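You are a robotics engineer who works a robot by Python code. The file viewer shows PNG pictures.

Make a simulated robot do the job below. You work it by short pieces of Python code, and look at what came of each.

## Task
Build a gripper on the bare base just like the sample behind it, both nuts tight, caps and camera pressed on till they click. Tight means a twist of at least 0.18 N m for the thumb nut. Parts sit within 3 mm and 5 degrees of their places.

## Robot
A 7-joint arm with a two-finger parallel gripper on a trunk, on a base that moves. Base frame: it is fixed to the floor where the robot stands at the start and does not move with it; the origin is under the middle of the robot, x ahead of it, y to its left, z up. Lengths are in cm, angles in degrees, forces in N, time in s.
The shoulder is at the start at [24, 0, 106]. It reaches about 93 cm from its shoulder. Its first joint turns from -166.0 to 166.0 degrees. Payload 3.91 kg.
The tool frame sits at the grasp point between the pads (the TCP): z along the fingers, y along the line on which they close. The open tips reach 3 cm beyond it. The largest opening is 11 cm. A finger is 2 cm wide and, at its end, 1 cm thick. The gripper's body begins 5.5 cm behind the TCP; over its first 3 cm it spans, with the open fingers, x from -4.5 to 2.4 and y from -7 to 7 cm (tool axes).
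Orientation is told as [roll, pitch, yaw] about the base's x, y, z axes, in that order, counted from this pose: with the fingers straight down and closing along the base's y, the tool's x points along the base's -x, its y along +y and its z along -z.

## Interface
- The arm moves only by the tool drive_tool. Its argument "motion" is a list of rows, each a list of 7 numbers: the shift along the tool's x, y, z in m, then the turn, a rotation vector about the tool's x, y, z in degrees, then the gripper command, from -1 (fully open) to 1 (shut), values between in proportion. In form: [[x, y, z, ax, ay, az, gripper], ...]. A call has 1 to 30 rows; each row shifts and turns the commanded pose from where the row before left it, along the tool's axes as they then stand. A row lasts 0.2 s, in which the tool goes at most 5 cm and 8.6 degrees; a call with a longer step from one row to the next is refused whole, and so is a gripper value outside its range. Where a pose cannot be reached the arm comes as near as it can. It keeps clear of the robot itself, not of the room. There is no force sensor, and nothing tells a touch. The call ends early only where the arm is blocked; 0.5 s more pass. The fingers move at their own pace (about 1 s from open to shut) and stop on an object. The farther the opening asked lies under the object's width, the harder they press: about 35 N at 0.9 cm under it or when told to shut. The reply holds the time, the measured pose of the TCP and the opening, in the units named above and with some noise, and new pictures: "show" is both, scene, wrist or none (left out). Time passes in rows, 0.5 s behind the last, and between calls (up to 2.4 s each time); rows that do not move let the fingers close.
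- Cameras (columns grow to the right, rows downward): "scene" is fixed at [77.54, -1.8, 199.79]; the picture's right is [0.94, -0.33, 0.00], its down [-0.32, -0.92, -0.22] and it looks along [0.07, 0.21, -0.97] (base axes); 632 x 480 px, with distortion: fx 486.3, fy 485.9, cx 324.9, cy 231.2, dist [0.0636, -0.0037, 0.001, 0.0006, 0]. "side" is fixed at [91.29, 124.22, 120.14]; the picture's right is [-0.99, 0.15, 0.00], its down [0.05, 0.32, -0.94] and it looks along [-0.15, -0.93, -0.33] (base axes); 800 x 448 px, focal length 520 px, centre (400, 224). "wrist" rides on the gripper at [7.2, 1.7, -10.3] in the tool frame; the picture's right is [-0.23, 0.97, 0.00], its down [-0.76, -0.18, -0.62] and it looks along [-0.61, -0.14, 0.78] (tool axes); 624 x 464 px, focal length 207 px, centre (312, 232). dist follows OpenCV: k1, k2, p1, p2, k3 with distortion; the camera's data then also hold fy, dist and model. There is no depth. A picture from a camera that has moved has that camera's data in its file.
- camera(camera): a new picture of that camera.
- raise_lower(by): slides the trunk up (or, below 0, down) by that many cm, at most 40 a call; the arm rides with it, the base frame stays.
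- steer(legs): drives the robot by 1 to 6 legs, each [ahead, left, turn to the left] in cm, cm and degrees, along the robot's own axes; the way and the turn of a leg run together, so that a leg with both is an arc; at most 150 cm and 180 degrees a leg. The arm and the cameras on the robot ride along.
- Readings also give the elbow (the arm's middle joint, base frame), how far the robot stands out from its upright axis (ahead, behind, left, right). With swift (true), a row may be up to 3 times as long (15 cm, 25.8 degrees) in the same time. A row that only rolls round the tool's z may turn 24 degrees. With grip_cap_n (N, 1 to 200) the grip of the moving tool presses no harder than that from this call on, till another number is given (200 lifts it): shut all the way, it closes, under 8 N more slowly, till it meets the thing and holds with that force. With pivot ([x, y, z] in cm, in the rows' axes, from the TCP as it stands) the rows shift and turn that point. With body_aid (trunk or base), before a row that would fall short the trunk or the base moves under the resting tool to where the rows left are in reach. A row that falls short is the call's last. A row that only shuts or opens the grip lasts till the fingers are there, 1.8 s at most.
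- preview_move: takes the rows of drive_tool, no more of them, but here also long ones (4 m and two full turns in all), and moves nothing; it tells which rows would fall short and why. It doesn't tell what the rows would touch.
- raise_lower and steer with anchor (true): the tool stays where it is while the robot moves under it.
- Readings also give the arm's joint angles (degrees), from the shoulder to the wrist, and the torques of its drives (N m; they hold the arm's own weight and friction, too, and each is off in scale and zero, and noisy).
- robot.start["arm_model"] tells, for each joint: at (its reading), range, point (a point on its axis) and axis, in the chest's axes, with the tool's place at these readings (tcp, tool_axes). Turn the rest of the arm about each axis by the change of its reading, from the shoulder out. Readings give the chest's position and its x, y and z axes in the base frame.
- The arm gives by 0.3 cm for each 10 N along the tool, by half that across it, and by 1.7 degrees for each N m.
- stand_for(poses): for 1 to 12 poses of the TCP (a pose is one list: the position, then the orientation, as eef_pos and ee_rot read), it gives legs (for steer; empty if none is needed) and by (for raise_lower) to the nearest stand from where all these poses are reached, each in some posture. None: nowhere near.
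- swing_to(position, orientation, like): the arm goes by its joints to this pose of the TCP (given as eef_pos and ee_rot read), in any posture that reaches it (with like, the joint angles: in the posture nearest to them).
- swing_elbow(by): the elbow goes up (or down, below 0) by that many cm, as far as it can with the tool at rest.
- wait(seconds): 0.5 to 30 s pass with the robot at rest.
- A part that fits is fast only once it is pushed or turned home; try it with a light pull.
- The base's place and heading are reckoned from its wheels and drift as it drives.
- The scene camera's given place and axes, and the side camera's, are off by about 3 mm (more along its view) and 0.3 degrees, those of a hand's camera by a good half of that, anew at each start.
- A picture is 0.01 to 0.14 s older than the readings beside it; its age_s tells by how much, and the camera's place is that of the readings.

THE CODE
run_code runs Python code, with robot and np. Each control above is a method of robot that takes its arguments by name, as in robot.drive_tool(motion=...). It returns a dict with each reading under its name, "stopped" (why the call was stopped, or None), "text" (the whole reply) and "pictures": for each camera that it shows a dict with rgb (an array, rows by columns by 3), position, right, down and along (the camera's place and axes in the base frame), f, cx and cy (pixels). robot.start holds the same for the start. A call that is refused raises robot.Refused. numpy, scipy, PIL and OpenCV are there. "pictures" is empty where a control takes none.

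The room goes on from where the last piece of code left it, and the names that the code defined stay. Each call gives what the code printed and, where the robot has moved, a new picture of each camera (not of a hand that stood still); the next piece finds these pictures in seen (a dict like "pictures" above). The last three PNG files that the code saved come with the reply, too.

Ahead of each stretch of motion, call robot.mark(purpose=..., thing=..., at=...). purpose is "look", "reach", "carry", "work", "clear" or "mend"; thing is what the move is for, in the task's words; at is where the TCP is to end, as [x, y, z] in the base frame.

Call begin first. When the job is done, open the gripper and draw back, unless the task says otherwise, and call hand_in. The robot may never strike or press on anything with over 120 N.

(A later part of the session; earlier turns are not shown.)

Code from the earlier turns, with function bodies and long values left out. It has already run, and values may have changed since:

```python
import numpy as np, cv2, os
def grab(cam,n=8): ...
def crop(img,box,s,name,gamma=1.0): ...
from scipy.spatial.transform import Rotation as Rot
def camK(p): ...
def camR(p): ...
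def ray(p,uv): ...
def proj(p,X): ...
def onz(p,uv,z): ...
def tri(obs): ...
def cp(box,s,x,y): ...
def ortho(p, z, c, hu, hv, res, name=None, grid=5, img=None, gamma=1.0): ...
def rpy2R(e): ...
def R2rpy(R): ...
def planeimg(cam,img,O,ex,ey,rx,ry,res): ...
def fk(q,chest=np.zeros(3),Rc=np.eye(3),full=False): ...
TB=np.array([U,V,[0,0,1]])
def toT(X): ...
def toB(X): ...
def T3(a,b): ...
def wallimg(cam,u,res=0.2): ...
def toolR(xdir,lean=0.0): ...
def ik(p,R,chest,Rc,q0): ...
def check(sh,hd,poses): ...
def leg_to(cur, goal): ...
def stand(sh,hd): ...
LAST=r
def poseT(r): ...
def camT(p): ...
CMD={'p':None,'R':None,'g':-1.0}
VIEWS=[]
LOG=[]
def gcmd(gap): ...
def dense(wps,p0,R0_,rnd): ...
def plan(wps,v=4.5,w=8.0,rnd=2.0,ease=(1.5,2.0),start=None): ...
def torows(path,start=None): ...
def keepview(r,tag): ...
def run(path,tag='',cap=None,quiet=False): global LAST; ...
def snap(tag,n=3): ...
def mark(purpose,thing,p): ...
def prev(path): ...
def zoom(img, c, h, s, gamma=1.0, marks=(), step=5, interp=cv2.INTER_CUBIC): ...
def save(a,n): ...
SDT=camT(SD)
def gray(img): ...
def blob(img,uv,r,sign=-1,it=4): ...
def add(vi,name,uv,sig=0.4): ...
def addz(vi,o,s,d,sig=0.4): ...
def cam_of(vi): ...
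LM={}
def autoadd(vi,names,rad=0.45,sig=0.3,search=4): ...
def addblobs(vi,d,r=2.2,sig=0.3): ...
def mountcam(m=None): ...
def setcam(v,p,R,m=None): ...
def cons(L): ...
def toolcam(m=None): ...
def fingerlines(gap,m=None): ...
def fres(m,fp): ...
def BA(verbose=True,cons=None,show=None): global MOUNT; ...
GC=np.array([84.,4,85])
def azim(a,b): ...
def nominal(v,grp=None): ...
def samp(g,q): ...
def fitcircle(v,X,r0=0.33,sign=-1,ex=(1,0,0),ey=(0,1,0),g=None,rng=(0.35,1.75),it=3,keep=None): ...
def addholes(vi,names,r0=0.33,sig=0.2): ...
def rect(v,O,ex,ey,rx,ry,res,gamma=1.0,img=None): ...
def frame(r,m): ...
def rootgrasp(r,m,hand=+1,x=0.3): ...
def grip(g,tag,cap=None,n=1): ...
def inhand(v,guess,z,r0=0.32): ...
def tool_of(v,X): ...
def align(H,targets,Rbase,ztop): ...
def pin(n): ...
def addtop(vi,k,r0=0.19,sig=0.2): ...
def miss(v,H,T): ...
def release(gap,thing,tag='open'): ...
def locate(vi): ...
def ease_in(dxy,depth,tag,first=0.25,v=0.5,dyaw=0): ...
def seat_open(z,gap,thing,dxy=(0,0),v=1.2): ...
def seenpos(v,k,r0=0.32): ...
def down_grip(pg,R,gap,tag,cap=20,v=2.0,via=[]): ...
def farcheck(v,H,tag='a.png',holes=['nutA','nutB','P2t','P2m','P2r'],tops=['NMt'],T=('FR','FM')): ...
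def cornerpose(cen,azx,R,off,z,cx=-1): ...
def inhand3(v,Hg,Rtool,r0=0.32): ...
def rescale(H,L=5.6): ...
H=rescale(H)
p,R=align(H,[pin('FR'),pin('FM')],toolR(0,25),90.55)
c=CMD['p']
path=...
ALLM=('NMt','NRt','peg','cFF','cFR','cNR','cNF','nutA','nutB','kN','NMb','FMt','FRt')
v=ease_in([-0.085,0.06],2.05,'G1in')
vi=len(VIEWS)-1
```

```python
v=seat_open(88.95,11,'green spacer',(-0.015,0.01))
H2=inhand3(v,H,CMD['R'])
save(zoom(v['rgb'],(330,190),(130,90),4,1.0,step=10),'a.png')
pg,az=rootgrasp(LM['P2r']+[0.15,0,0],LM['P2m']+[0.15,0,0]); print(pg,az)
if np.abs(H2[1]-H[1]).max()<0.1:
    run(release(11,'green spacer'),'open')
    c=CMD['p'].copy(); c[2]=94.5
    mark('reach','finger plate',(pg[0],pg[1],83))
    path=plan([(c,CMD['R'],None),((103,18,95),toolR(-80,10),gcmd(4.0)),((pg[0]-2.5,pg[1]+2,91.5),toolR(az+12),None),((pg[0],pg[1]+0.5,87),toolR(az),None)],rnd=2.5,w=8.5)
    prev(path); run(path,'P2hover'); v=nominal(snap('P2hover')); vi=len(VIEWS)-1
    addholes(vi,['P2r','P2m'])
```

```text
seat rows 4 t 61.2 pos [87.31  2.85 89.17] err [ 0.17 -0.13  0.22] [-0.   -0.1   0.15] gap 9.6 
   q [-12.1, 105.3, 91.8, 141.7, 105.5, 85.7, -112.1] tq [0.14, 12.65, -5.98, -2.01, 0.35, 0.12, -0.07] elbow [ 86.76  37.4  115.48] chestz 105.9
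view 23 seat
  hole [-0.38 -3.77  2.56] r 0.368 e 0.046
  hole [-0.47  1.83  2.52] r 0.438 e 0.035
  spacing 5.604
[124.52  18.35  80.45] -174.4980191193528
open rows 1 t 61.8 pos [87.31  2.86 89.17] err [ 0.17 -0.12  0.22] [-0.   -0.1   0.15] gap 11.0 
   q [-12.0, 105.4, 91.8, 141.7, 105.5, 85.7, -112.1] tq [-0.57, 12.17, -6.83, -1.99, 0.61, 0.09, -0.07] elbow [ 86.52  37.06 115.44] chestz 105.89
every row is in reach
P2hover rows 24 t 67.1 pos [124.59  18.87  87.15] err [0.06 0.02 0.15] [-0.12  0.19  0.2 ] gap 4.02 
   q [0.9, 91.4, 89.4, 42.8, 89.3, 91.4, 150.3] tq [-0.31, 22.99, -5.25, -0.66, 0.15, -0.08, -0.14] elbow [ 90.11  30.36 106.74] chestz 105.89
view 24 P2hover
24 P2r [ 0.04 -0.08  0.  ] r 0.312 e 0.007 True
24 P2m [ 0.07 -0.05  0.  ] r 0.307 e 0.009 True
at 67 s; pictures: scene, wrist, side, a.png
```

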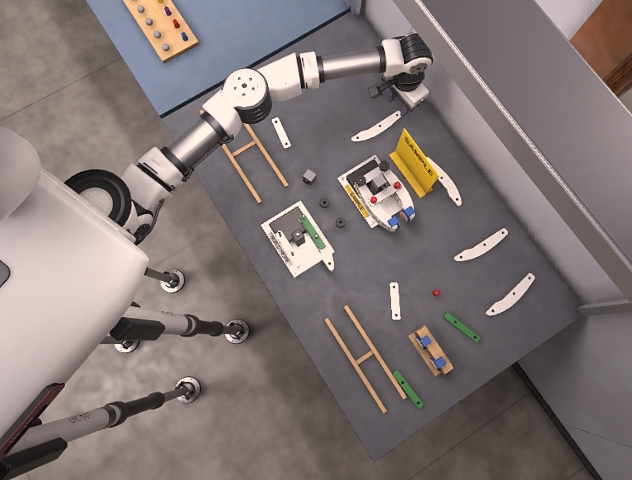

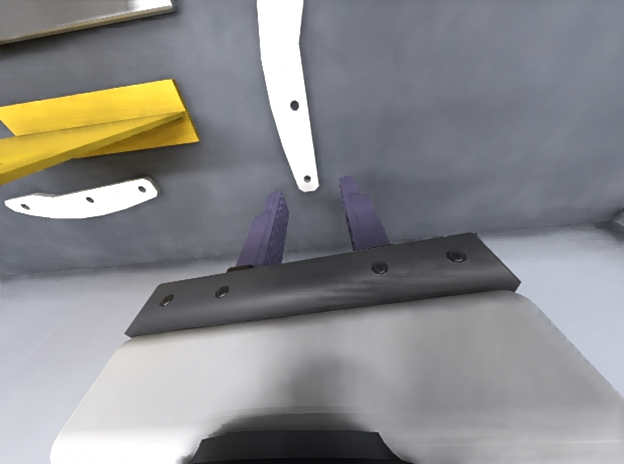

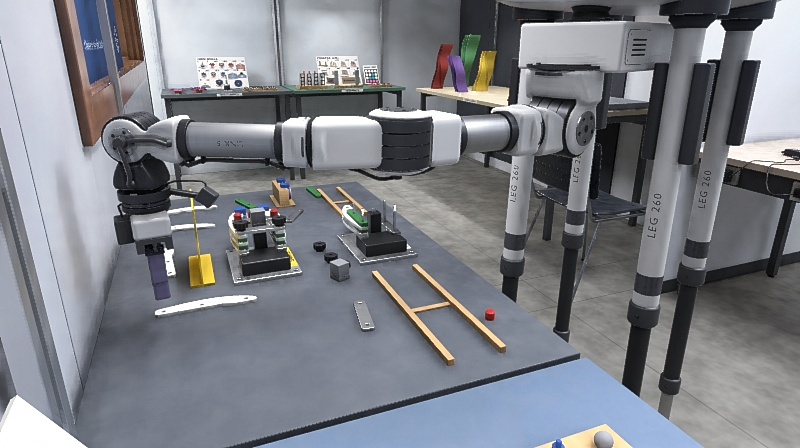

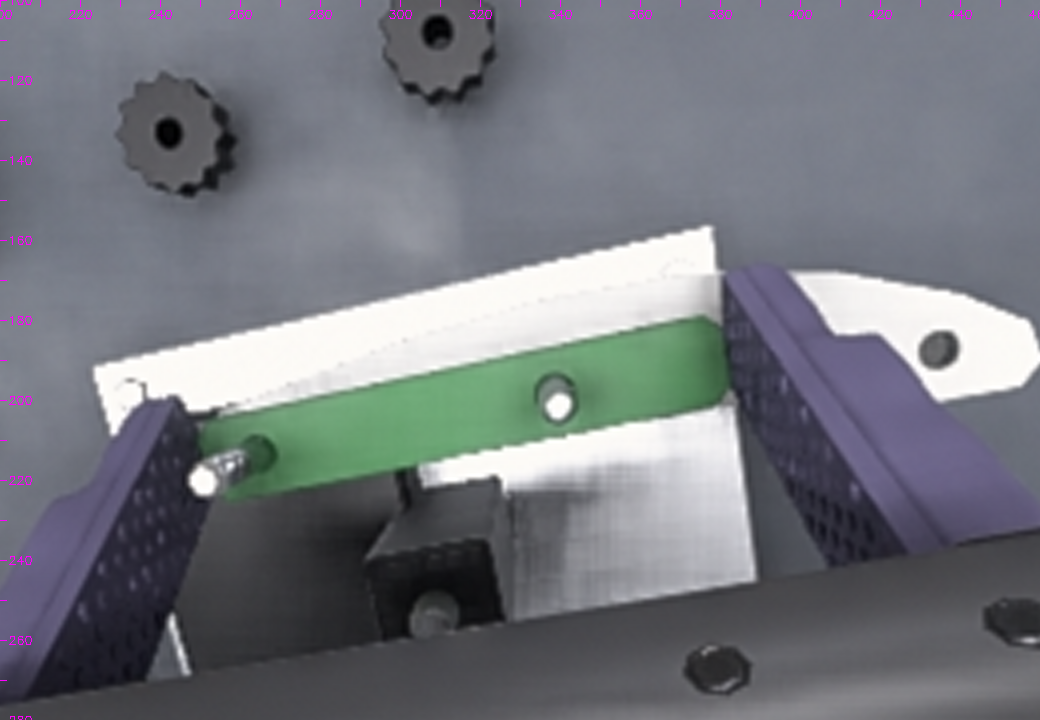

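```python
LM['P3r']=onz(v,[(142.3,188.7)],80.44)[0]; addholes(vi,['P3r','P3m','P3t'])
a,b=seenpos(v,'P2r'),seenpos(v,'P2m'); print(np.linalg.norm(a-b))
pg,az=rootgrasp(a,b); pg[2]=82.98
v=down_grip(pg,toolR(az),3.3,'P2grip')
H=inhand(v,[(-0.3,0.07),(5.28,0.47)],2.60); H=rescale(H); print(H)
assert 1.9<LAST['finger_gap']<2.2
p,R=align(H,[pin('FR'),pin('FM')],toolR(-86),90.3); p[0]-=0.08; print(p)
mark('carry','finger plate',(p[0],p[1],89.6))
c=CMD['p']
path=plan([(c+[-0.5,0.5,4],CMD['R'],None),((116,21.5,94),toolR(195),None),((99,19,95),toolR(235),None),((89,11,94.5),R,None),(p+[0,1.5,0.6],R,None),(p,R,None)],rnd=3,w=8.5)
prev(path); run(path,'P2carry'); v=nominal(snap('P2over')); vi=len(VIEWS)-1
e=farcheck(v,H,holes=['nutA','nutB'])
```

```text
24 P3r [ 0.01 -0.07  0.  ] r 0.311 e 0.010 True
24 P3m [-0.11  0.21  0.  ] r 0.305 e 0.013 True
24 P3t [-0.09  0.33  0.  ] r 0.320 e 0.021 True
5.54441423081824
P2grip rows 6 t 69.7 pos [124.47  18.27  83.1 ] err [0.05 0.   0.12] [-0.12  0.19  0.29] gap 2.0 
   q [1.2, 88.3, 90.8, 43.3, 90.5, 88.2, 149.9] tq [-0.18, 23.6, -5.74, -1.0, 0.03, -0.07, -0.07] elbow [ 90.48  30.24 104.87] chestz 105.89
view 25 P2grip
  hole [-0.24  0.1   2.6 ] r 0.187 e 0.035
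  hole [5.17 0.48 2.6 ] r 0.322 e 0.011
  spacing 5.430 angle 4.01
[[-0.48  0.05  3.01]
 [ 5.11  0.44  3.01]]
[88.    6.19 93.31]
every row is in reach
P2carry rows 15 t 73.5 pos [88.25  5.95 93.56] err [ 0.25 -0.24  0.25] [-0.11  0.09  0.3 ] gap 1.99 
   q [-20.6, 103.6, 83.3, 128.7, 75.2, 86.6, -2.7] tq [-0.33, 12.76, -7.27, -2.62, 0.08, -0.01, -0.06] elbow [ 83.95  41.95 115.1 ] chestz 106.34
view 26 P2over
  hole [-0.63  0.01  3.01] r 0.338 e 0.063
  hole [5.1  0.43 3.01] r 0.324 e 0.073
  spacing 5.744 angle 4.28
26 nutA [-0.16  0.04  0.  ] r 0.303 e 0.012 True
26 nutB [-0.2   0.06  0.  ] r 0.322 e 0.012 True
26 NMt [-0.16  0.15  0.  ] r 0.188 e 0.032 True
locate 26 [ 0.11 -0.1   0.03 -0.03 -0.18  0.36] res {'nutA': [-0.0, 0.1], 'nutB': [-0.1, 0.0], 'NMt': [-0.0, -0.1]}
holes [[88.04  6.55 90.33]
 [88.04  0.95 90.33]] 
pin-hole [-0.04  0.1  -0.07  0.11] yaw err -0.36
at 74 s; pictures: scene, wrist, side, a.png
```

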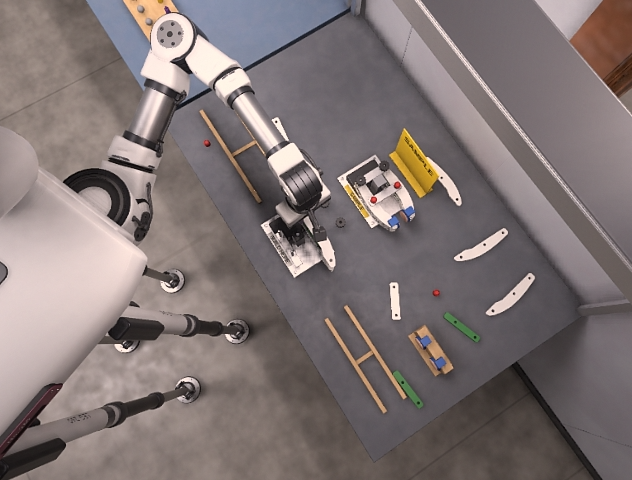

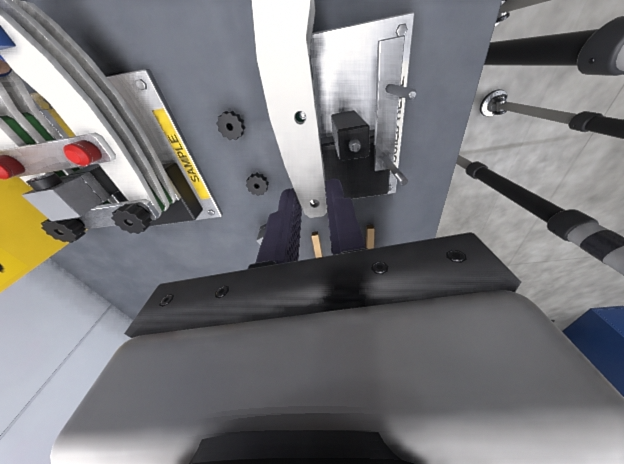

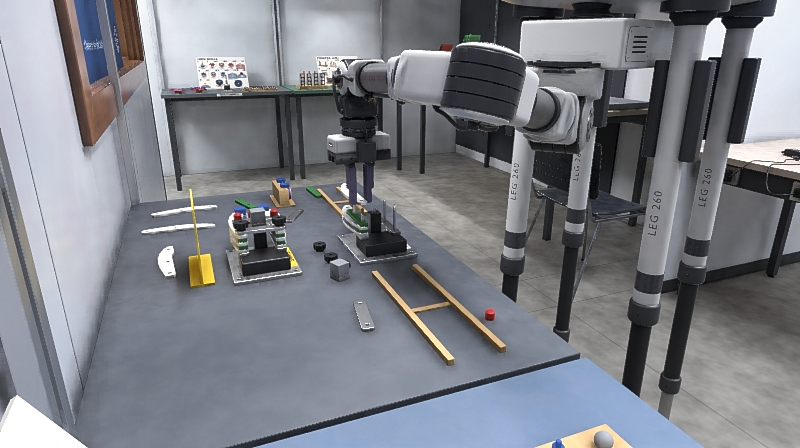

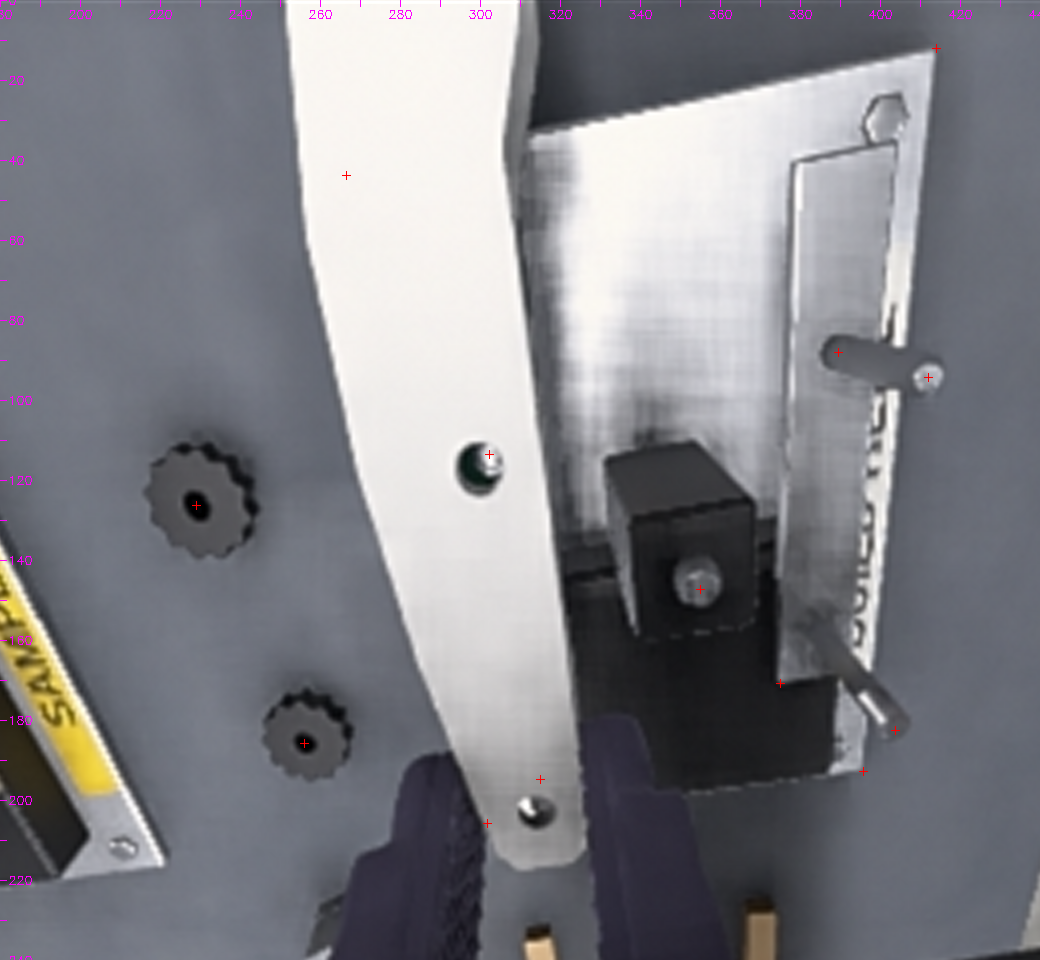

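```python
H=inhand(v,[(-0.4,0.06),(5.17,0.48)],2.66); Hb=inhand(VIEWS[25],[(-0.42,0.06),(5.17,0.48)],2.66)
H=np.array([[-0.42,0.05,2.66],[5.16,0.475,2.66]])
e=miss(v,H,[pin('FR'),pin('FM')])
save(np.hstack([zoom(v['rgb'],(300,116),(12,12),20,1.0,step=1,marks=[proj(v,LM['FMt']),proj(toolcam(),H[1])]),zoom(v['rgb'],(314,202),(12,12),20,1.0,step=1,marks=[proj(toolcam(),H[0])]),zoom(VIEWS[25]['rgb'],(314,202),(12,12),20,1.0,step=1,marks=[proj(toolcam(),H[0])])]),'b.png')
```

```text
hole [-0.42  0.05  2.66] r 0.329 e 0.062
  hole [5.16 0.47 2.66] r 0.316 e 0.071
  spacing 5.595 angle 4.27
  hole [-0.42  0.07  2.66] r 0.308 e 0.027
  hole [5.16 0.47 2.66] r 0.324 e 0.011
  spacing 5.596 angle 4.18
holes [[88.04  6.5  90.68]
 [88.01  0.9  90.68]] 
pin-hole [-0.04  0.16 -0.04  0.16] yaw err -0.02
at 74 s; pictures: b.png
```

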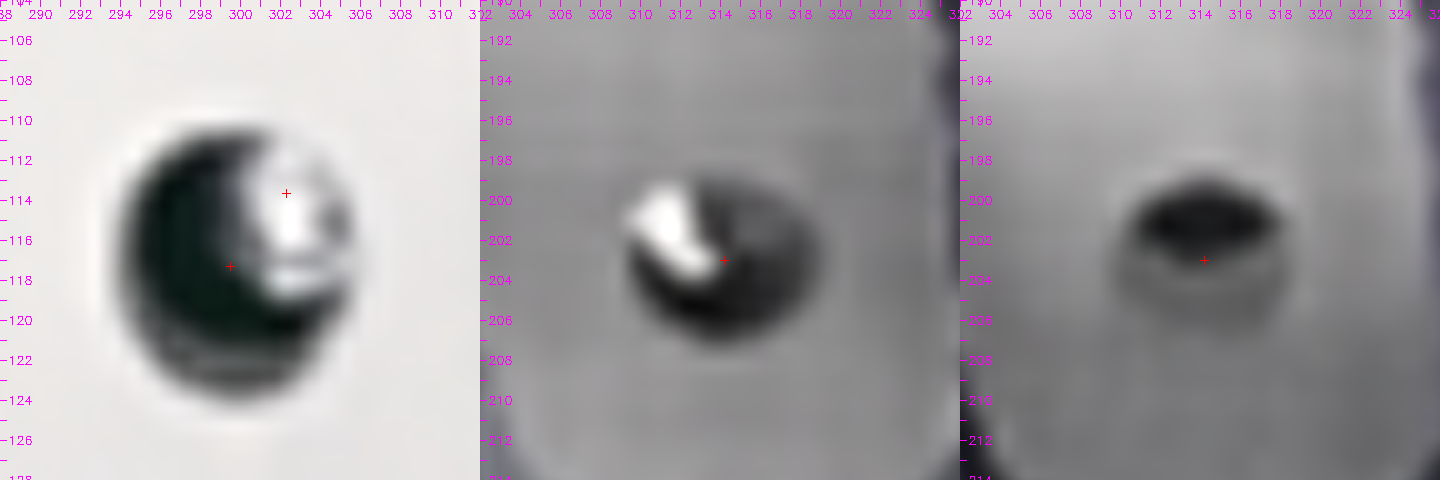

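```python
v=ease_in([-0.05,0.16],2.3,'P2in',first=0.5)
e=farcheck(v,H,holes=['nutA','nutB'],tops=['NMt','FMt'])
```

```text
P2in rows 6 t 75.0 pos [88.05  6.22 91.24] err [ 0.1  -0.13  0.23] [-0.31  0.08  0.1 ] gap 1.99 
   q [-21.0, 102.1, 86.3, 129.9, 78.3, 84.7, -3.0] tq [-1.44, 12.98, -6.13, -2.43, 0.14, 0.67, 0.04] elbow [ 83.89  42.44 114.07] chestz 106.35
view 27 P2in
  hole [-0.36  0.08  2.66] r 0.274 e 0.064
  hole [5.16 0.48 2.66] r 0.337 e 0.005
  spacing 5.542 angle 4.12
27 nutA [-0.14  0.01  0.  ] r 0.307 e 0.006 True
27 nutB [-0.2   0.04  0.  ] r 0.327 e 0.008 True
27 NMt [-0.1  0.1  0. ] r 0.157 e 0.036 True
27 FMt [-0.15  0.05  0.  ] r 0.176 e 0.013 True
locate 27 [ 0.1  -0.07  0.08 -0.15 -0.1   0.31] res {'nutA': [0.0, 0.0], 'nutB': [-0.1, -0.1], 'NMt': [0.0, -0.1], 'FMt': [-0.0, 0.1]}
holes [[87.98  6.69 88.42]
 [87.94  1.09 88.44]] 
pin-hole [ 0.02 -0.03  0.02 -0.03] yaw err 0.03
at 75 s; pictures: scene, wrist, side, a.png
```

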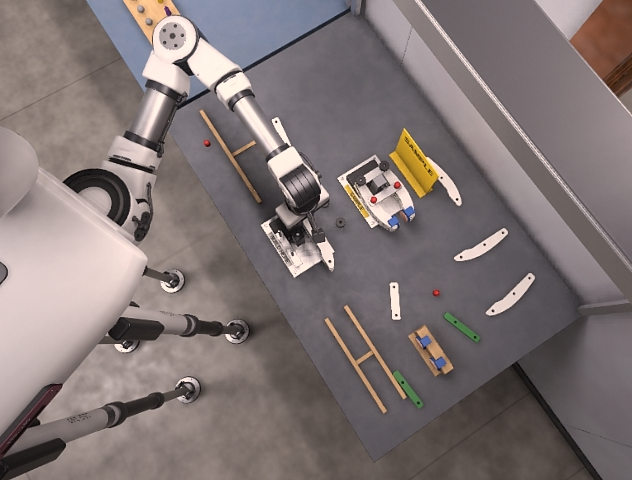

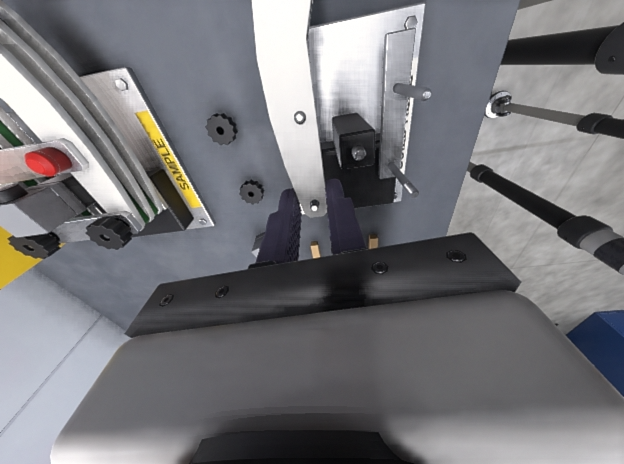

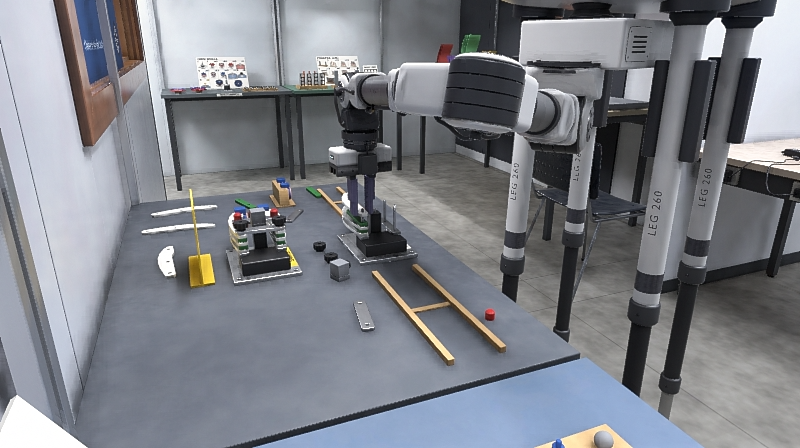

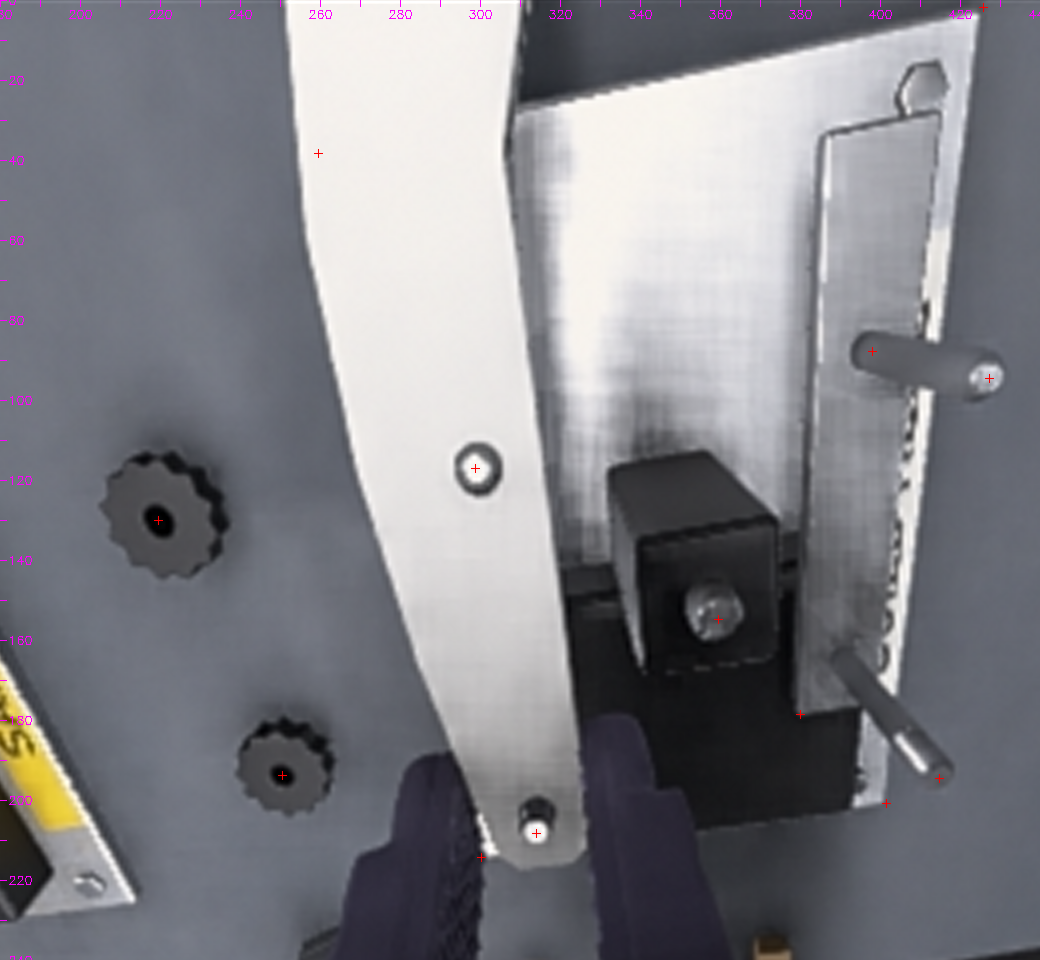

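```python
v=seat_open(89.62,3.0,'finger plate',(0.01,-0.02))
H2=inhand(v,H[:,:2],H[0,2])
save(zoom(v['rgb'],(330,130),(130,130),3,1.0,step=10),'a.png')
if abs(H2[1,0]-H[1,0])<0.1:
    c=CMD['p'].copy(); c[2]=95
    run(release(3.0,'finger plate')+plan([(c,CMD['R'],gcmd(3.0))],v=3),'open'); v=nominal(snap('farstack'))
    save(zoom(v['rgb'],(250,130),(250,130),2.6,1.3,step=10),'b.png')
print('chair feet',onz(SDT,[(511.5,273)],0),'desk legs',onz(SDT,[(682,297),(547,240)],0))
print('chair back',onz(SDT,[(530,128),(590,138)],85))
```

```text
seat rows 3 t 75.8 pos [88.06  6.18 89.88] err [ 0.1  -0.15  0.26] [0.  0.  0.3] gap 1.99 
   q [-20.4, 101.4, 88.3, 130.1, 80.1, 83.9, -3.5] tq [-0.41, 12.43, -6.92, -1.64, 0.12, -0.08, -0.05] elbow [ 84.36  42.03 113.41] chestz 106.35
view 28 seat
  hole [-0.4   0.05  2.66] r 0.327 e 0.063
  hole [5.1  0.44 2.66] r 0.395 e 0.029
  spacing 5.511 angle 3.98
open rows 5 t 77.8 pos [88.22  6.24 95.07] err [ 0.26 -0.09  0.07] [-0.09 -0.11  0.3 ] gap 3.0 
   q [-21.4, 104.8, 81.0, 128.5, 72.9, 87.6, -2.1] tq [0.71, 13.4, -7.07, -3.08, 0.03, 0.05, -0.1] elbow [ 83.68  41.95 115.83] chestz 106.34
view 29 farstack
chair feet [[ -38.79 -116.63    0.  ]] desk legs [[-100.96  -60.2     0.  ]
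 [ -88.5  -149.99    0.  ]]
chair back [[-18.7  -84.52  85.  ]
 [-25.5  -55.96  85.  ]]
at 78 s; pictures: scene, wrist, side, a.png, b.png
```

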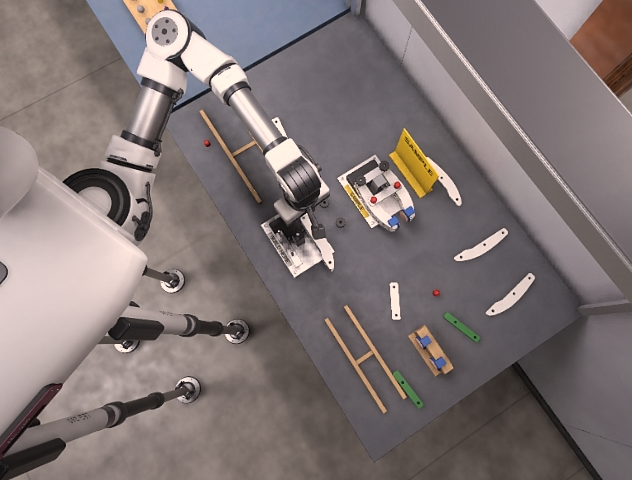

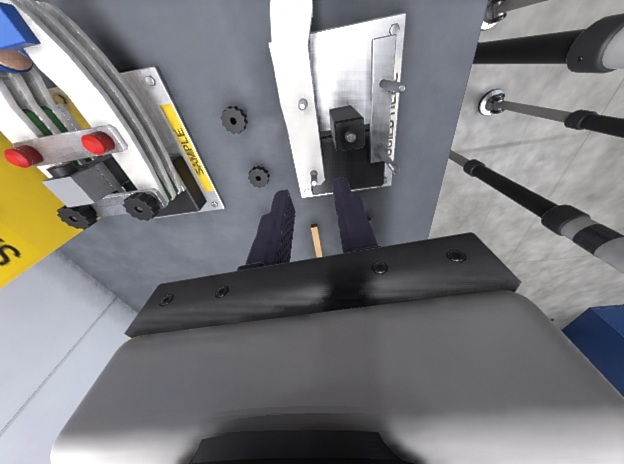

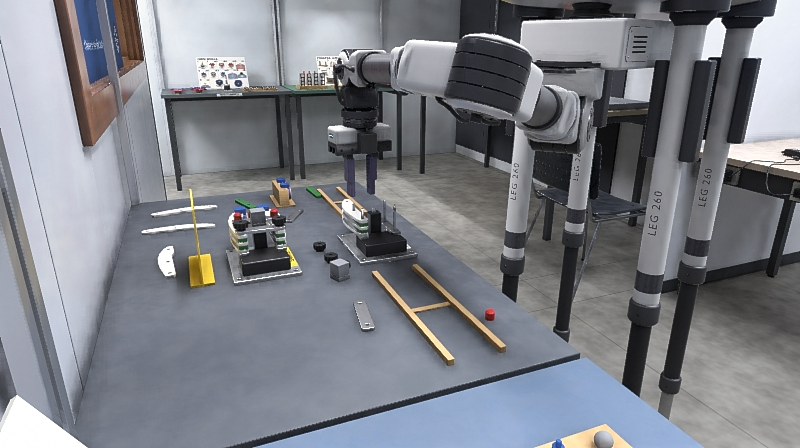

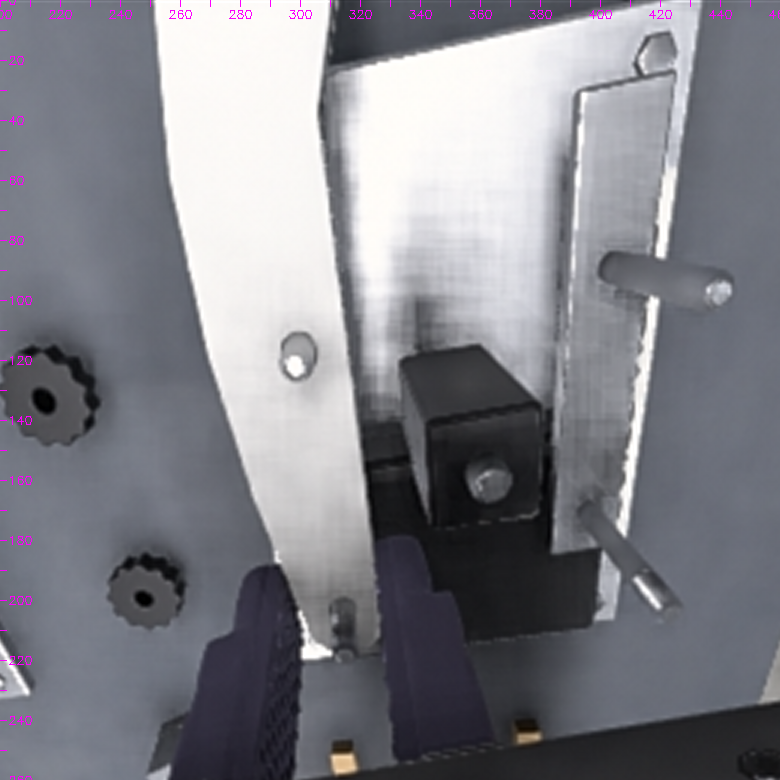

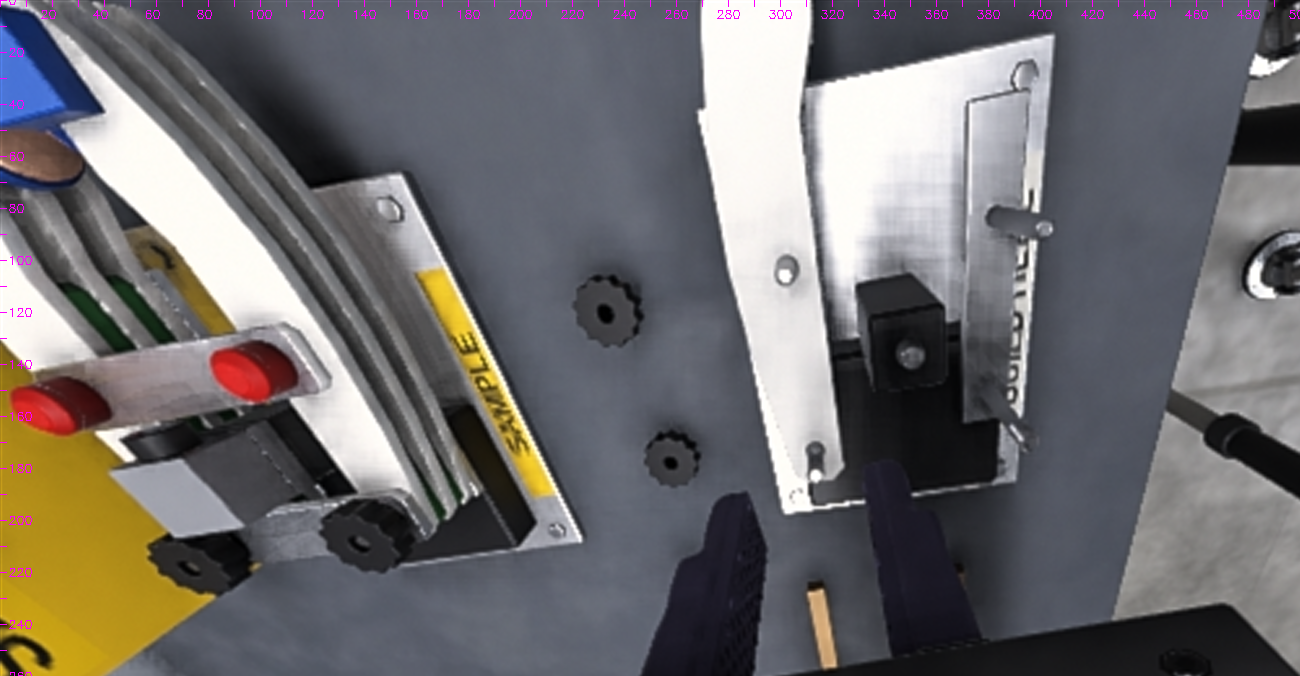

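```python
import time
vi=len(VIEWS)-1; addholes(vi,['nutA','nutB']); addtop(vi,'FMt'); addtop(vi,'NMt')
for v_ in VIEWS[1:]: v_['sp']=0.08
t0=time.time(); BA(False,cons,['FMt','FRt','NMt','NRt','FRb','peg','nutA','nutB','P3r','P3m','P3t','P4r','P4m','P4t','P5r','P5m','P5t','G2r','G2m','G3r','G3m','B1a','B1b','B2a','B2b']); print(time.time()-t0)
def check2(sh,hd,poses,q0):
    Rc=Rot.from_euler('z',hd,degrees=True).as_matrix(); chest=np.array([sh[0],sh[1],106.])-Rc@np.array([10,0,0]); q=np.array(q0,float)
    for n,tip,xd,ln,q7 in poses:
        R=toolR(xd,ln); p=np.array(tip)-3*R[:,2]
        w=p-20.5*R[:,2]; az=np.degrees(np.arctan2(w[1]-sh[1],w[0]-sh[0]))-hd
        q,e=ik(p,R,chest,Rc,np.array([-az-35,98,88,90,95,75,q7]))
        print('%-10s'%n,np.round(q),round(e,2),fk(q,chest,Rc,True)[2][3])
check2((53.5,-20),20,[('P4',(117.5,-21.7,80),158.5,-45,120),('P4up',(113,-20,92),158.5,-50,120),('P4roll',(113,-20,92),-20,60,-60),('lay',(108,-18.5,80),-20,0,-20),('P5',(115.8,-35.9,80),169,-38,120),('P3',(123.6,-7.2,80),-113.5,-45,85),('nearA',(81.15,-.6,84),90,0,-120),('nearAhi',(81.15,-.6,90),90,0,-120),('G2',(104,-31.6,80),-72,0,20),('G3',(86,-35.7,80),-86,0,0),('nutN',(81.2,6.7,88),0,0,0),('padN',(82,-5.7,87),-90,0,90)],np.zeros(7))
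```

```text
29 nutA [-0.12 -0.05  0.  ] r 0.303 e 0.007 True
29 nutB [-0.17 -0.02  0.  ] r 0.323 e 0.013 True
29 FMt [-0.15  0.02  0.  ] r 0.165 e 0.011 True
29 NMt [-0.14  0.07  0.  ] r 0.165 e 0.035 True
mount [-0.01  0.02 -0.19  0.02 -0.07  0.21] sd [0.04 0.02 0.07 0.06 0.08 0.07] grp [ 0.  0.  0.  0.  0.  0. -0. -0. -0.  0. -0.  0.]
0 d [-0.12  0.    0.01  0.07 -0.1  -0.11] rms 0.24 []
1 d [ 0.03  0.02  0.   -0.09  0.03  0.08] rms 0.21 []
11 d [-0.02  0.11 -0.02  0.29 -0.06 -0.07] rms 0.06 []
12 d [ 0.02  0.09 -0.01  0.26 -0.07 -0.1 ] rms 0.04 []
14 d [-0.04  0.07 -0.05  0.07  0.02 -0.08] rms 0.05 []
16 d [ 0.05  0.02 -0.02 -0.09 -0.03  0.16] rms 0.06 []
17 d [ 0.08  0.02 -0.01 -0.1  -0.08 -0.02] rms 0.05 []
19 d [-0.07 -0.02  0.01  0.01  0.03  0.  ] rms 0.04 []
2 d [-0.08  0.02 -0.07  0.16 -0.03  0.04] rms 0.18 []
21 d [ 0.01 -0.07  0.02 -0.17 -0.04  0.06] rms 0.26 []
22 d [ 0.02 -0.08  0.06 -0.12 -0.16  0.03] rms 0.06 []
24 d [-0.02  0.02  0.05 -0.19  0.02  0.08] rms 0.03 []
26 d [ 0.06 -0.11  0.02  0.03 -0.13  0.18] rms 0.03 []
27 d [ 0.05 -0.06  0.06 -0.12 -0.04  0.15] rms 0.05 []
29 d [ 0.05 -0.02  0.01  0.04 -0.05  0.2 ] rms 0.05 []
3 d [ 0.01 -0.03 -0.06 -0.02  0.11  0.11] rms 0.05 []
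4 d [-0.01 -0.01 -0.    0.04  0.04 -0.46] rms 0.03 []
6 d [-0.03 -0.04 -0.03 -0.02  0.14 -0.33] rms 0.34 [('kN', [1.4, -0.1])]
7 d [-0.01 -0.   -0.03  0.01  0.16 -0.33] rms 0.05 []
8 d [-0.07  0.    0.05 -0.1   0.07 -0.32] rms 0.43 []
9 d [-0.01  0.08 -0.    0.05  0.01 -0.05] rms 0.04 []
sc d [ 0.4   0.52 -0.21 -0.25 -0.47 -0.26] rms 0.11 []
sd d [ 0.43  0.2   0.05  0.39  0.05 -0.18] rms 0.17 []
FMt   [87.88  1.04 88.62] [0.03 0.03 0.08]
FRt   [87.93  6.64 89.21] [0.03 0.03 0.08]
NMt   [81.06  1.11 88.6 ] [0.03 0.04 0.08]
NRt   [81.13  6.69 89.2 ] [0.03 0.04 0.08]
FRb   [87.94  6.64 83.86] [0.03 0.04 0.09]
peg   [84.53  3.87 87.99] [0.03 0.04 0.09]
nutA  [95.16  8.55 81.38] [0.03 0.03 0.08]
nutB  [95.69  2.03 81.39] [0.03 0.03 0.08]
P3r   [123.73   3.3   80.4 ] [0.06 0.06 0.08]
P3m   [124.11  -2.29  80.4 ] [0.07 0.07 0.08]
P3t   [123.97  -9.11  80.4 ] [0.08 0.09 0.08]
P4r   [128.16 -22.38  80.4 ] [0.13 0.11 0.08]
P4m   [122.54 -22.3   80.4 ] [0.12 0.1  0.08]
P4t   [115.77 -21.62  80.4 ] [0.11 0.1  0.08]
P5r   [126.46 -34.83  80.4 ] [0.14 0.12 0.08]
P5m   [120.95 -35.75  80.4 ] [0.13 0.12 0.08]
P5t   [114.17 -36.26  80.4 ] [0.12 0.12 0.08]
G2r   [106.71 -38.8   80.61] [0.12 0.12 0.09]
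G2m   [104.99 -33.45  80.61] [0.11 0.11 0.09]
G3r   [ 86.78 -43.32  80.61] [0.11 0.13 0.09]
G3m   [ 86.35 -37.72  80.61] [0.11 0.12 0.09]
B1a   [96.88 34.27 80.36] [0.03 0.04 0.08]
B1b   [95.76 27.57 80.38] [0.03 0.04 0.08]
B2a   [ 97.63 -18.54  80.37] [0.1  0.1  0.08]
B2b   [ 94.14 -24.38  80.37] [0.1  0.1  0.08]
20.295491695404053
P4         [-38.  86. 100. 105. 125.  43. 139.] 0.0 [ 75.67   8.39 102.68]
P4up       [-48.  91.  89. 118. 118.  48. 140.] 0.0 [ 70.46  11.95 106.52]
P4roll     [-51.  83.  90. 122. 135.  45. -46.] 0.0 [ 68.49  12.64 101.66]
lay        [-28.  93.  96.  93.  87.  84. -25.] 0.0 [ 80.23   4.34 107.42]
P5         [-16.  90. 101. 103. 128.  62. 111.] 0.0 [ 84.75  -1.81 105.09]
P3         [ -8.  94. 113.  66. 120.  84.  69.] 0.0 [ 86.73  -5.79 107.43]
nearA      [ -83.  100.   91.  135.   84.   82. -122.] 0.0 [ 49.03  15.37 112.13]
nearAhi    [ -84.  101.   81.  134.   76.   89. -121.] 0.0 [ 48.55  15.07 113.37]
G2         [-16.  94.  97. 100.  87.  83.   9.] 0.0 [ 84.5   -1.46 107.96]
G3         [-19.  98.  98. 131.  89.  78.  -6.] 0.0 [ 83.5   -0.34 110.68]
nutN       [-88. 102.  87. 126.  78.  85. -18.] 0.0 [ 45.96  14.53 113.71]
padN       [-77. 104.  87. 138.  78.  81.  49.] 0.0 [ 52.7   15.   115.11]
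at 78 s; pictures: none, as the robot has not moved
```

```python
def chestT(r):
    M=np.eye(4); ax=np.array(r['chest axes']); a=np.arctan2(ax[0][1],ax[0][0]); M[:3,:3]=TB@Rot.from_euler('z',a).as_matrix(); M[:3,3]=toT(r['chest position']); return M
Cs=[chestT(l[3]) for l in LOG]; C1=np.eye(4); C1[:3,:3]=Rot.from_matrix([c[:3,:3] for c in Cs]).mean().as_matrix(); C1[:3,3]=np.mean([c[:3,3] for c in Cs],0)
print(C1,np.std([c[:3,3] for c in Cs],0)); sh=C1[:3,3]+10*C1[:3,0]; print(sh)
d=C1[:3,:3].T@(np.array([53.5,-20,0])-[sh[0],sh[1],0]); print(d)
mark('reach','finger plate to turn over',CMD['p']+[53.5-sh[0],-20-sh[1],4])
z0=LAST['chest position'][2]; prevLAST=LAST
r=robot.raise_lower(by=4); print(r['text'])
r=robot.steer(legs=[[float(d[0]),float(d[1]),0.0]]); print(r['text']); LAST=r
```

```text
[[  0.94  -0.34   0.    45.8 ]
 [  0.34   0.94   0.    18.62]
 [  0.     0.     1.   106.02]
 [  0.     0.     0.     1.  ]] [0.06 0.04 0.16]
[ 55.21  22.01 106.02]
[-15.82 -38.95   0.  ]
time: 78.9
eef_pos: [83.98, 27.32, 99.1]
ee_rot: [0.0, 0.1, 108.0]
finger_gap: 3.0
joint angles: [-21.4, 104.9, 80.4, 128.3, 72.4, 88.1, -2.1]
joint torques: [-0.25, 13.46, -7.48, -3.39, -0.07, 0.08, -0.03]
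elbow: [70.99, 61.1, 119.89]
trunk travel left (down, up): [-61.5, 6.7]
robot x, y, heading: [28.28, 21.22, 33.6]
stands out: [64.5, 34.0, 34.0, 35.2]
chest position: [39.87, 29.18, 109.94]
chest axes: [[0.8313, 0.5559, -0.0001], [-0.5559, 0.8313, 0.0], [0.0001, 0.0001, 1.0]]
time: 82.5
eef_pos: [92.43, -14.24, 99.15]
ee_rot: [-0.1, 0.0, 107.9]
finger_gap: 3.0
joint angles: [-21.4, 104.9, 80.3, 128.2, 72.3, 88.1, -2.1]
joint torques: [-0.47, 12.36, -7.43, -3.06, 0.1, 0.02, 0.0]
elbow: [79.2, 19.51, 119.72]
trunk travel left (down, up): [-61.4, 6.8]
robot x, y, heading: [36.43, -20.2, 33.7]
stands out: [64.6, 34.0, 34.0, 35.3]
chest position: [48.44, -12.5, 109.92]
chest axes: [[0.8319, 0.5549, -0.0003], [-0.5549, 0.8319, 0.0001], [0.0003, 0.0, 1.0]]
at 83 s; pictures: scene, wrist, side
```

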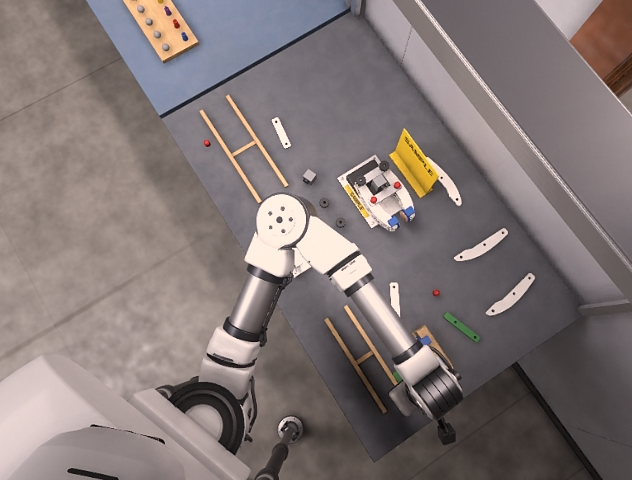

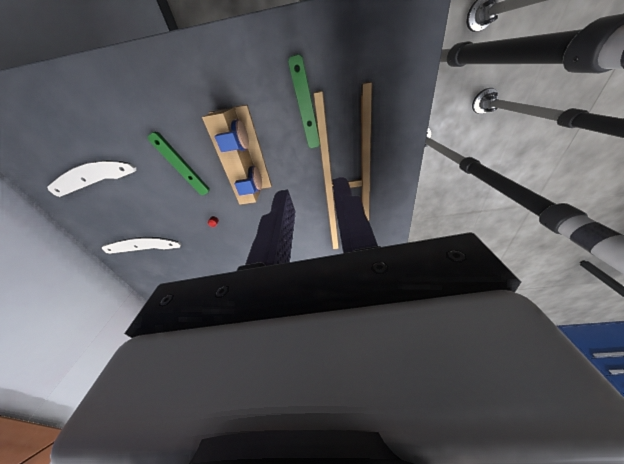

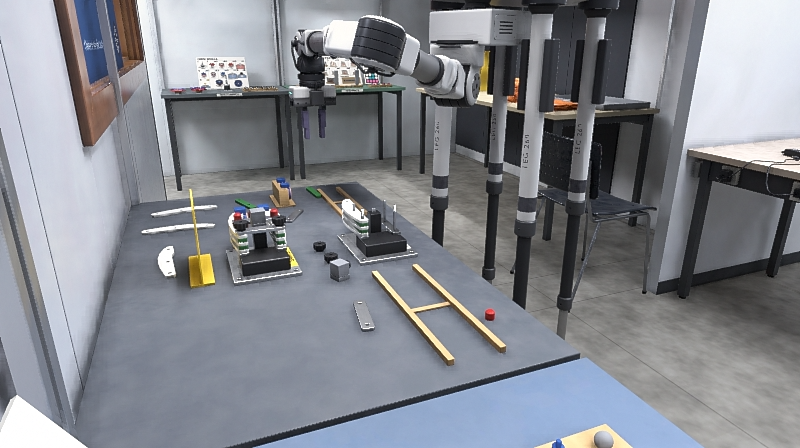

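```python
C2=chestT(LAST); D=C2[:3,3]-C1[:3,3]; print(D,azim([0,0],C2[:2,0]),azim([0,0],C1[:2,0]))
CMD['p']=CMD['p']+[D[0],D[1],4.03]; print(CMD['p'],poseT(LAST)[0])
v=nominal(snap('stand2'),0); vi=len(VIEWS)-1; CURG=0
addholes(vi,['G3r','G3m','G2r','G2m','P5r','P5m','P5t','P4r','P4m','P4t'])
save(zoom(v['rgb'],(220,150),(130,110),5,0.7,step=10,marks=[proj(v,LM[k]) for k in ['G3r','G3m','G2r','G2m','P5r','P5m','P5t','P4r','P4m','P4t']]),'a.png')
save(zoom(v['rgb'],(238,155),(45,55),10,0.7,step=5),'b.png')
```

```text
[ -1.82 -42.47   3.9 ] 19.704369620138912 19.773616694903037
[ 86.14 -36.14  99.03] [ 86.24 -36.18  99.15]
view 30 stand2
30 G3r [-0.18 -0.25  0.  ] r 0.321 e 0.005 True
30 G3m [-0.13 -0.28  0.  ] r 0.322 e 0.006 True
30 G2r [-0.21 -0.33  0.  ] r 0.301 e 0.011 True
30 G2m [-0.19 -0.36  0.  ] r 0.294 e 0.013 True
30 P5r [-0.14 -0.4   0.  ] r 0.269 e 0.025 True
30 P5m [-0.15 -0.4   0.  ] r 0.292 e 0.015 True
30 P5t [-0.18 -0.38  0.  ] r 0.313 e 0.013 True
30 P4r [-0.08 -0.37  0.  ] r 0.261 e 0.030 True
30 P4m [-0.09 -0.41  0.  ] r 0.287 e 0.026 True
30 P4t [-0.11 -0.38  0.  ] r 0.283 e 0.015 True
at 83 s; pictures: a.png, b.png
```

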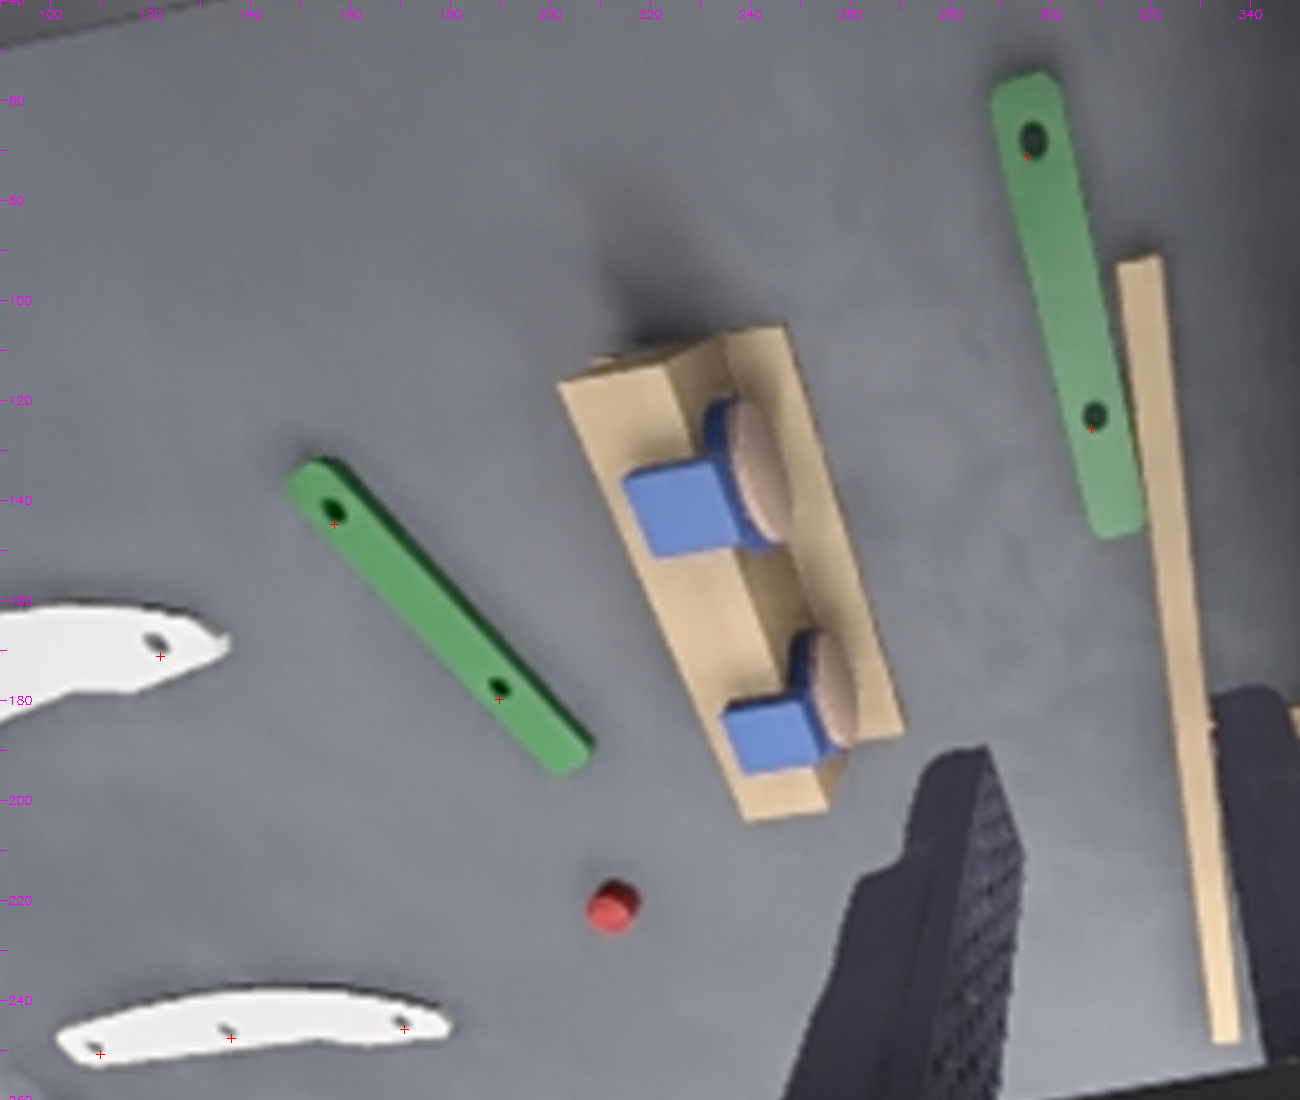

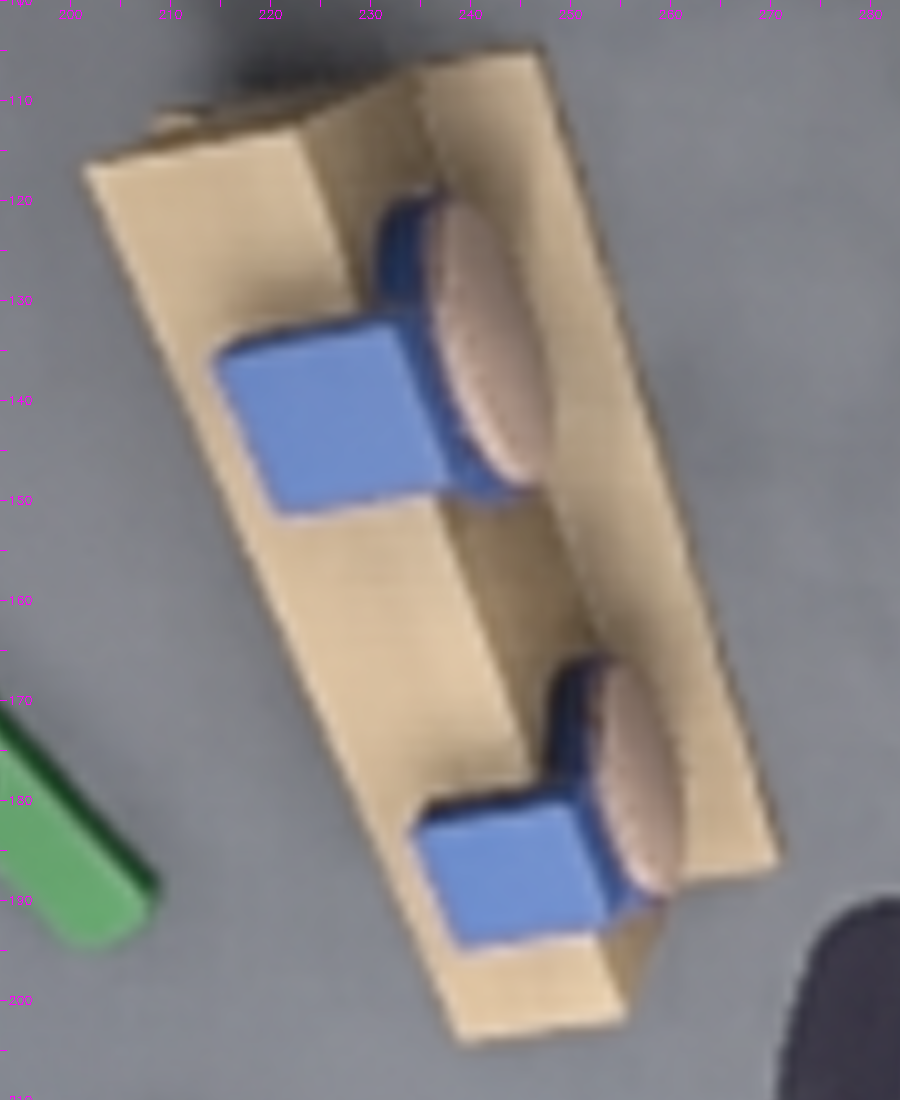

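```python
RD=np.eye(4)   # readings -> map
_poseT=lambda r:(toT(r['eef_pos']),TB@rpy2R(r['ee_rot']))
def poseT(r):
    p,R=_poseT(r); return RD[:3,:3]@p+RD[:3,3],RD[:3,:3]@R
def fold(g):
    """move the command frame of stand 2 by g (about GC)"""
    global RD
    gR=Rot.from_rotvec(np.radians(g[3:])).as_matrix(); M=np.eye(4); M[:3,:3]=gR; M[:3,3]=GC+g[:3]-gR@GC
    CMD['p']=gR@CMD['p']+M[:3,3]; CMD['R']=gR@CMD['R']; RD=M@RD
    for w in VIEWS:
        if w.get('grp')==0: w['cmd']=(gR@w['cmd'][0]+M[:3,3],gR@w['cmd'][1])
fold(np.array([0.15,0.33,0,0,0,0])); nominal(v,0); locate(vi)
def flipgrasp(r,m,lean,zc=79.97):
    ex,ey=frame(r,m); c=np.array(r)+10.59*ex-0.24*ey; azx=azim(r,m)-20.5; R=toolR(azx,-lean)
    # lower finger corner is (+1,0,3); the overlap with the plate edge is centred on c
    l=np.radians(lean); off=-0.5*0.3*(np.tan(l)-1/np.tan(l))
    return cornerpose(c,azx,R,off,zc,cx=+1),R,azx,c
pg,Rg,azx,c=flipgrasp(LM['P4r'],LM['P4m'],45); print(pg,azx,c)
path=plan([((101,-27,96),toolR(-140,-15),gcmd(4.5)),(pg+[-3.5,1.2,5.5],Rg,None),(pg+[-1.0,0.4,3.2],Rg,None)],rnd=3,w=8.5)
print(len(path)); prev(path)
```

```text
locate 30 [ 0.02 -0.05  0.06 -0.07  0.07  0.21] res {'G3r': [-0.1, -0.1], 'G3m': [0.2, 0.1], 'G2r': [-0.2, -0.1], 'G2m': [-0.1, 0.2], 'P5r': [0.0, -0.1], 'P5m': [0.2, 0.0], 'P5t': [0.1, 0.1], 'P4r': [-0.1, -0.2], 'P4m': [0.1, 0.1], 'P4t': [-0.0, 0.1]}
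[116.26 -21.47  82.8 ] 158.6586649345779 [117.58 -21.98  80.4 ]
17
every row is in reach
at 83 s; pictures: scene, wrist, side
```

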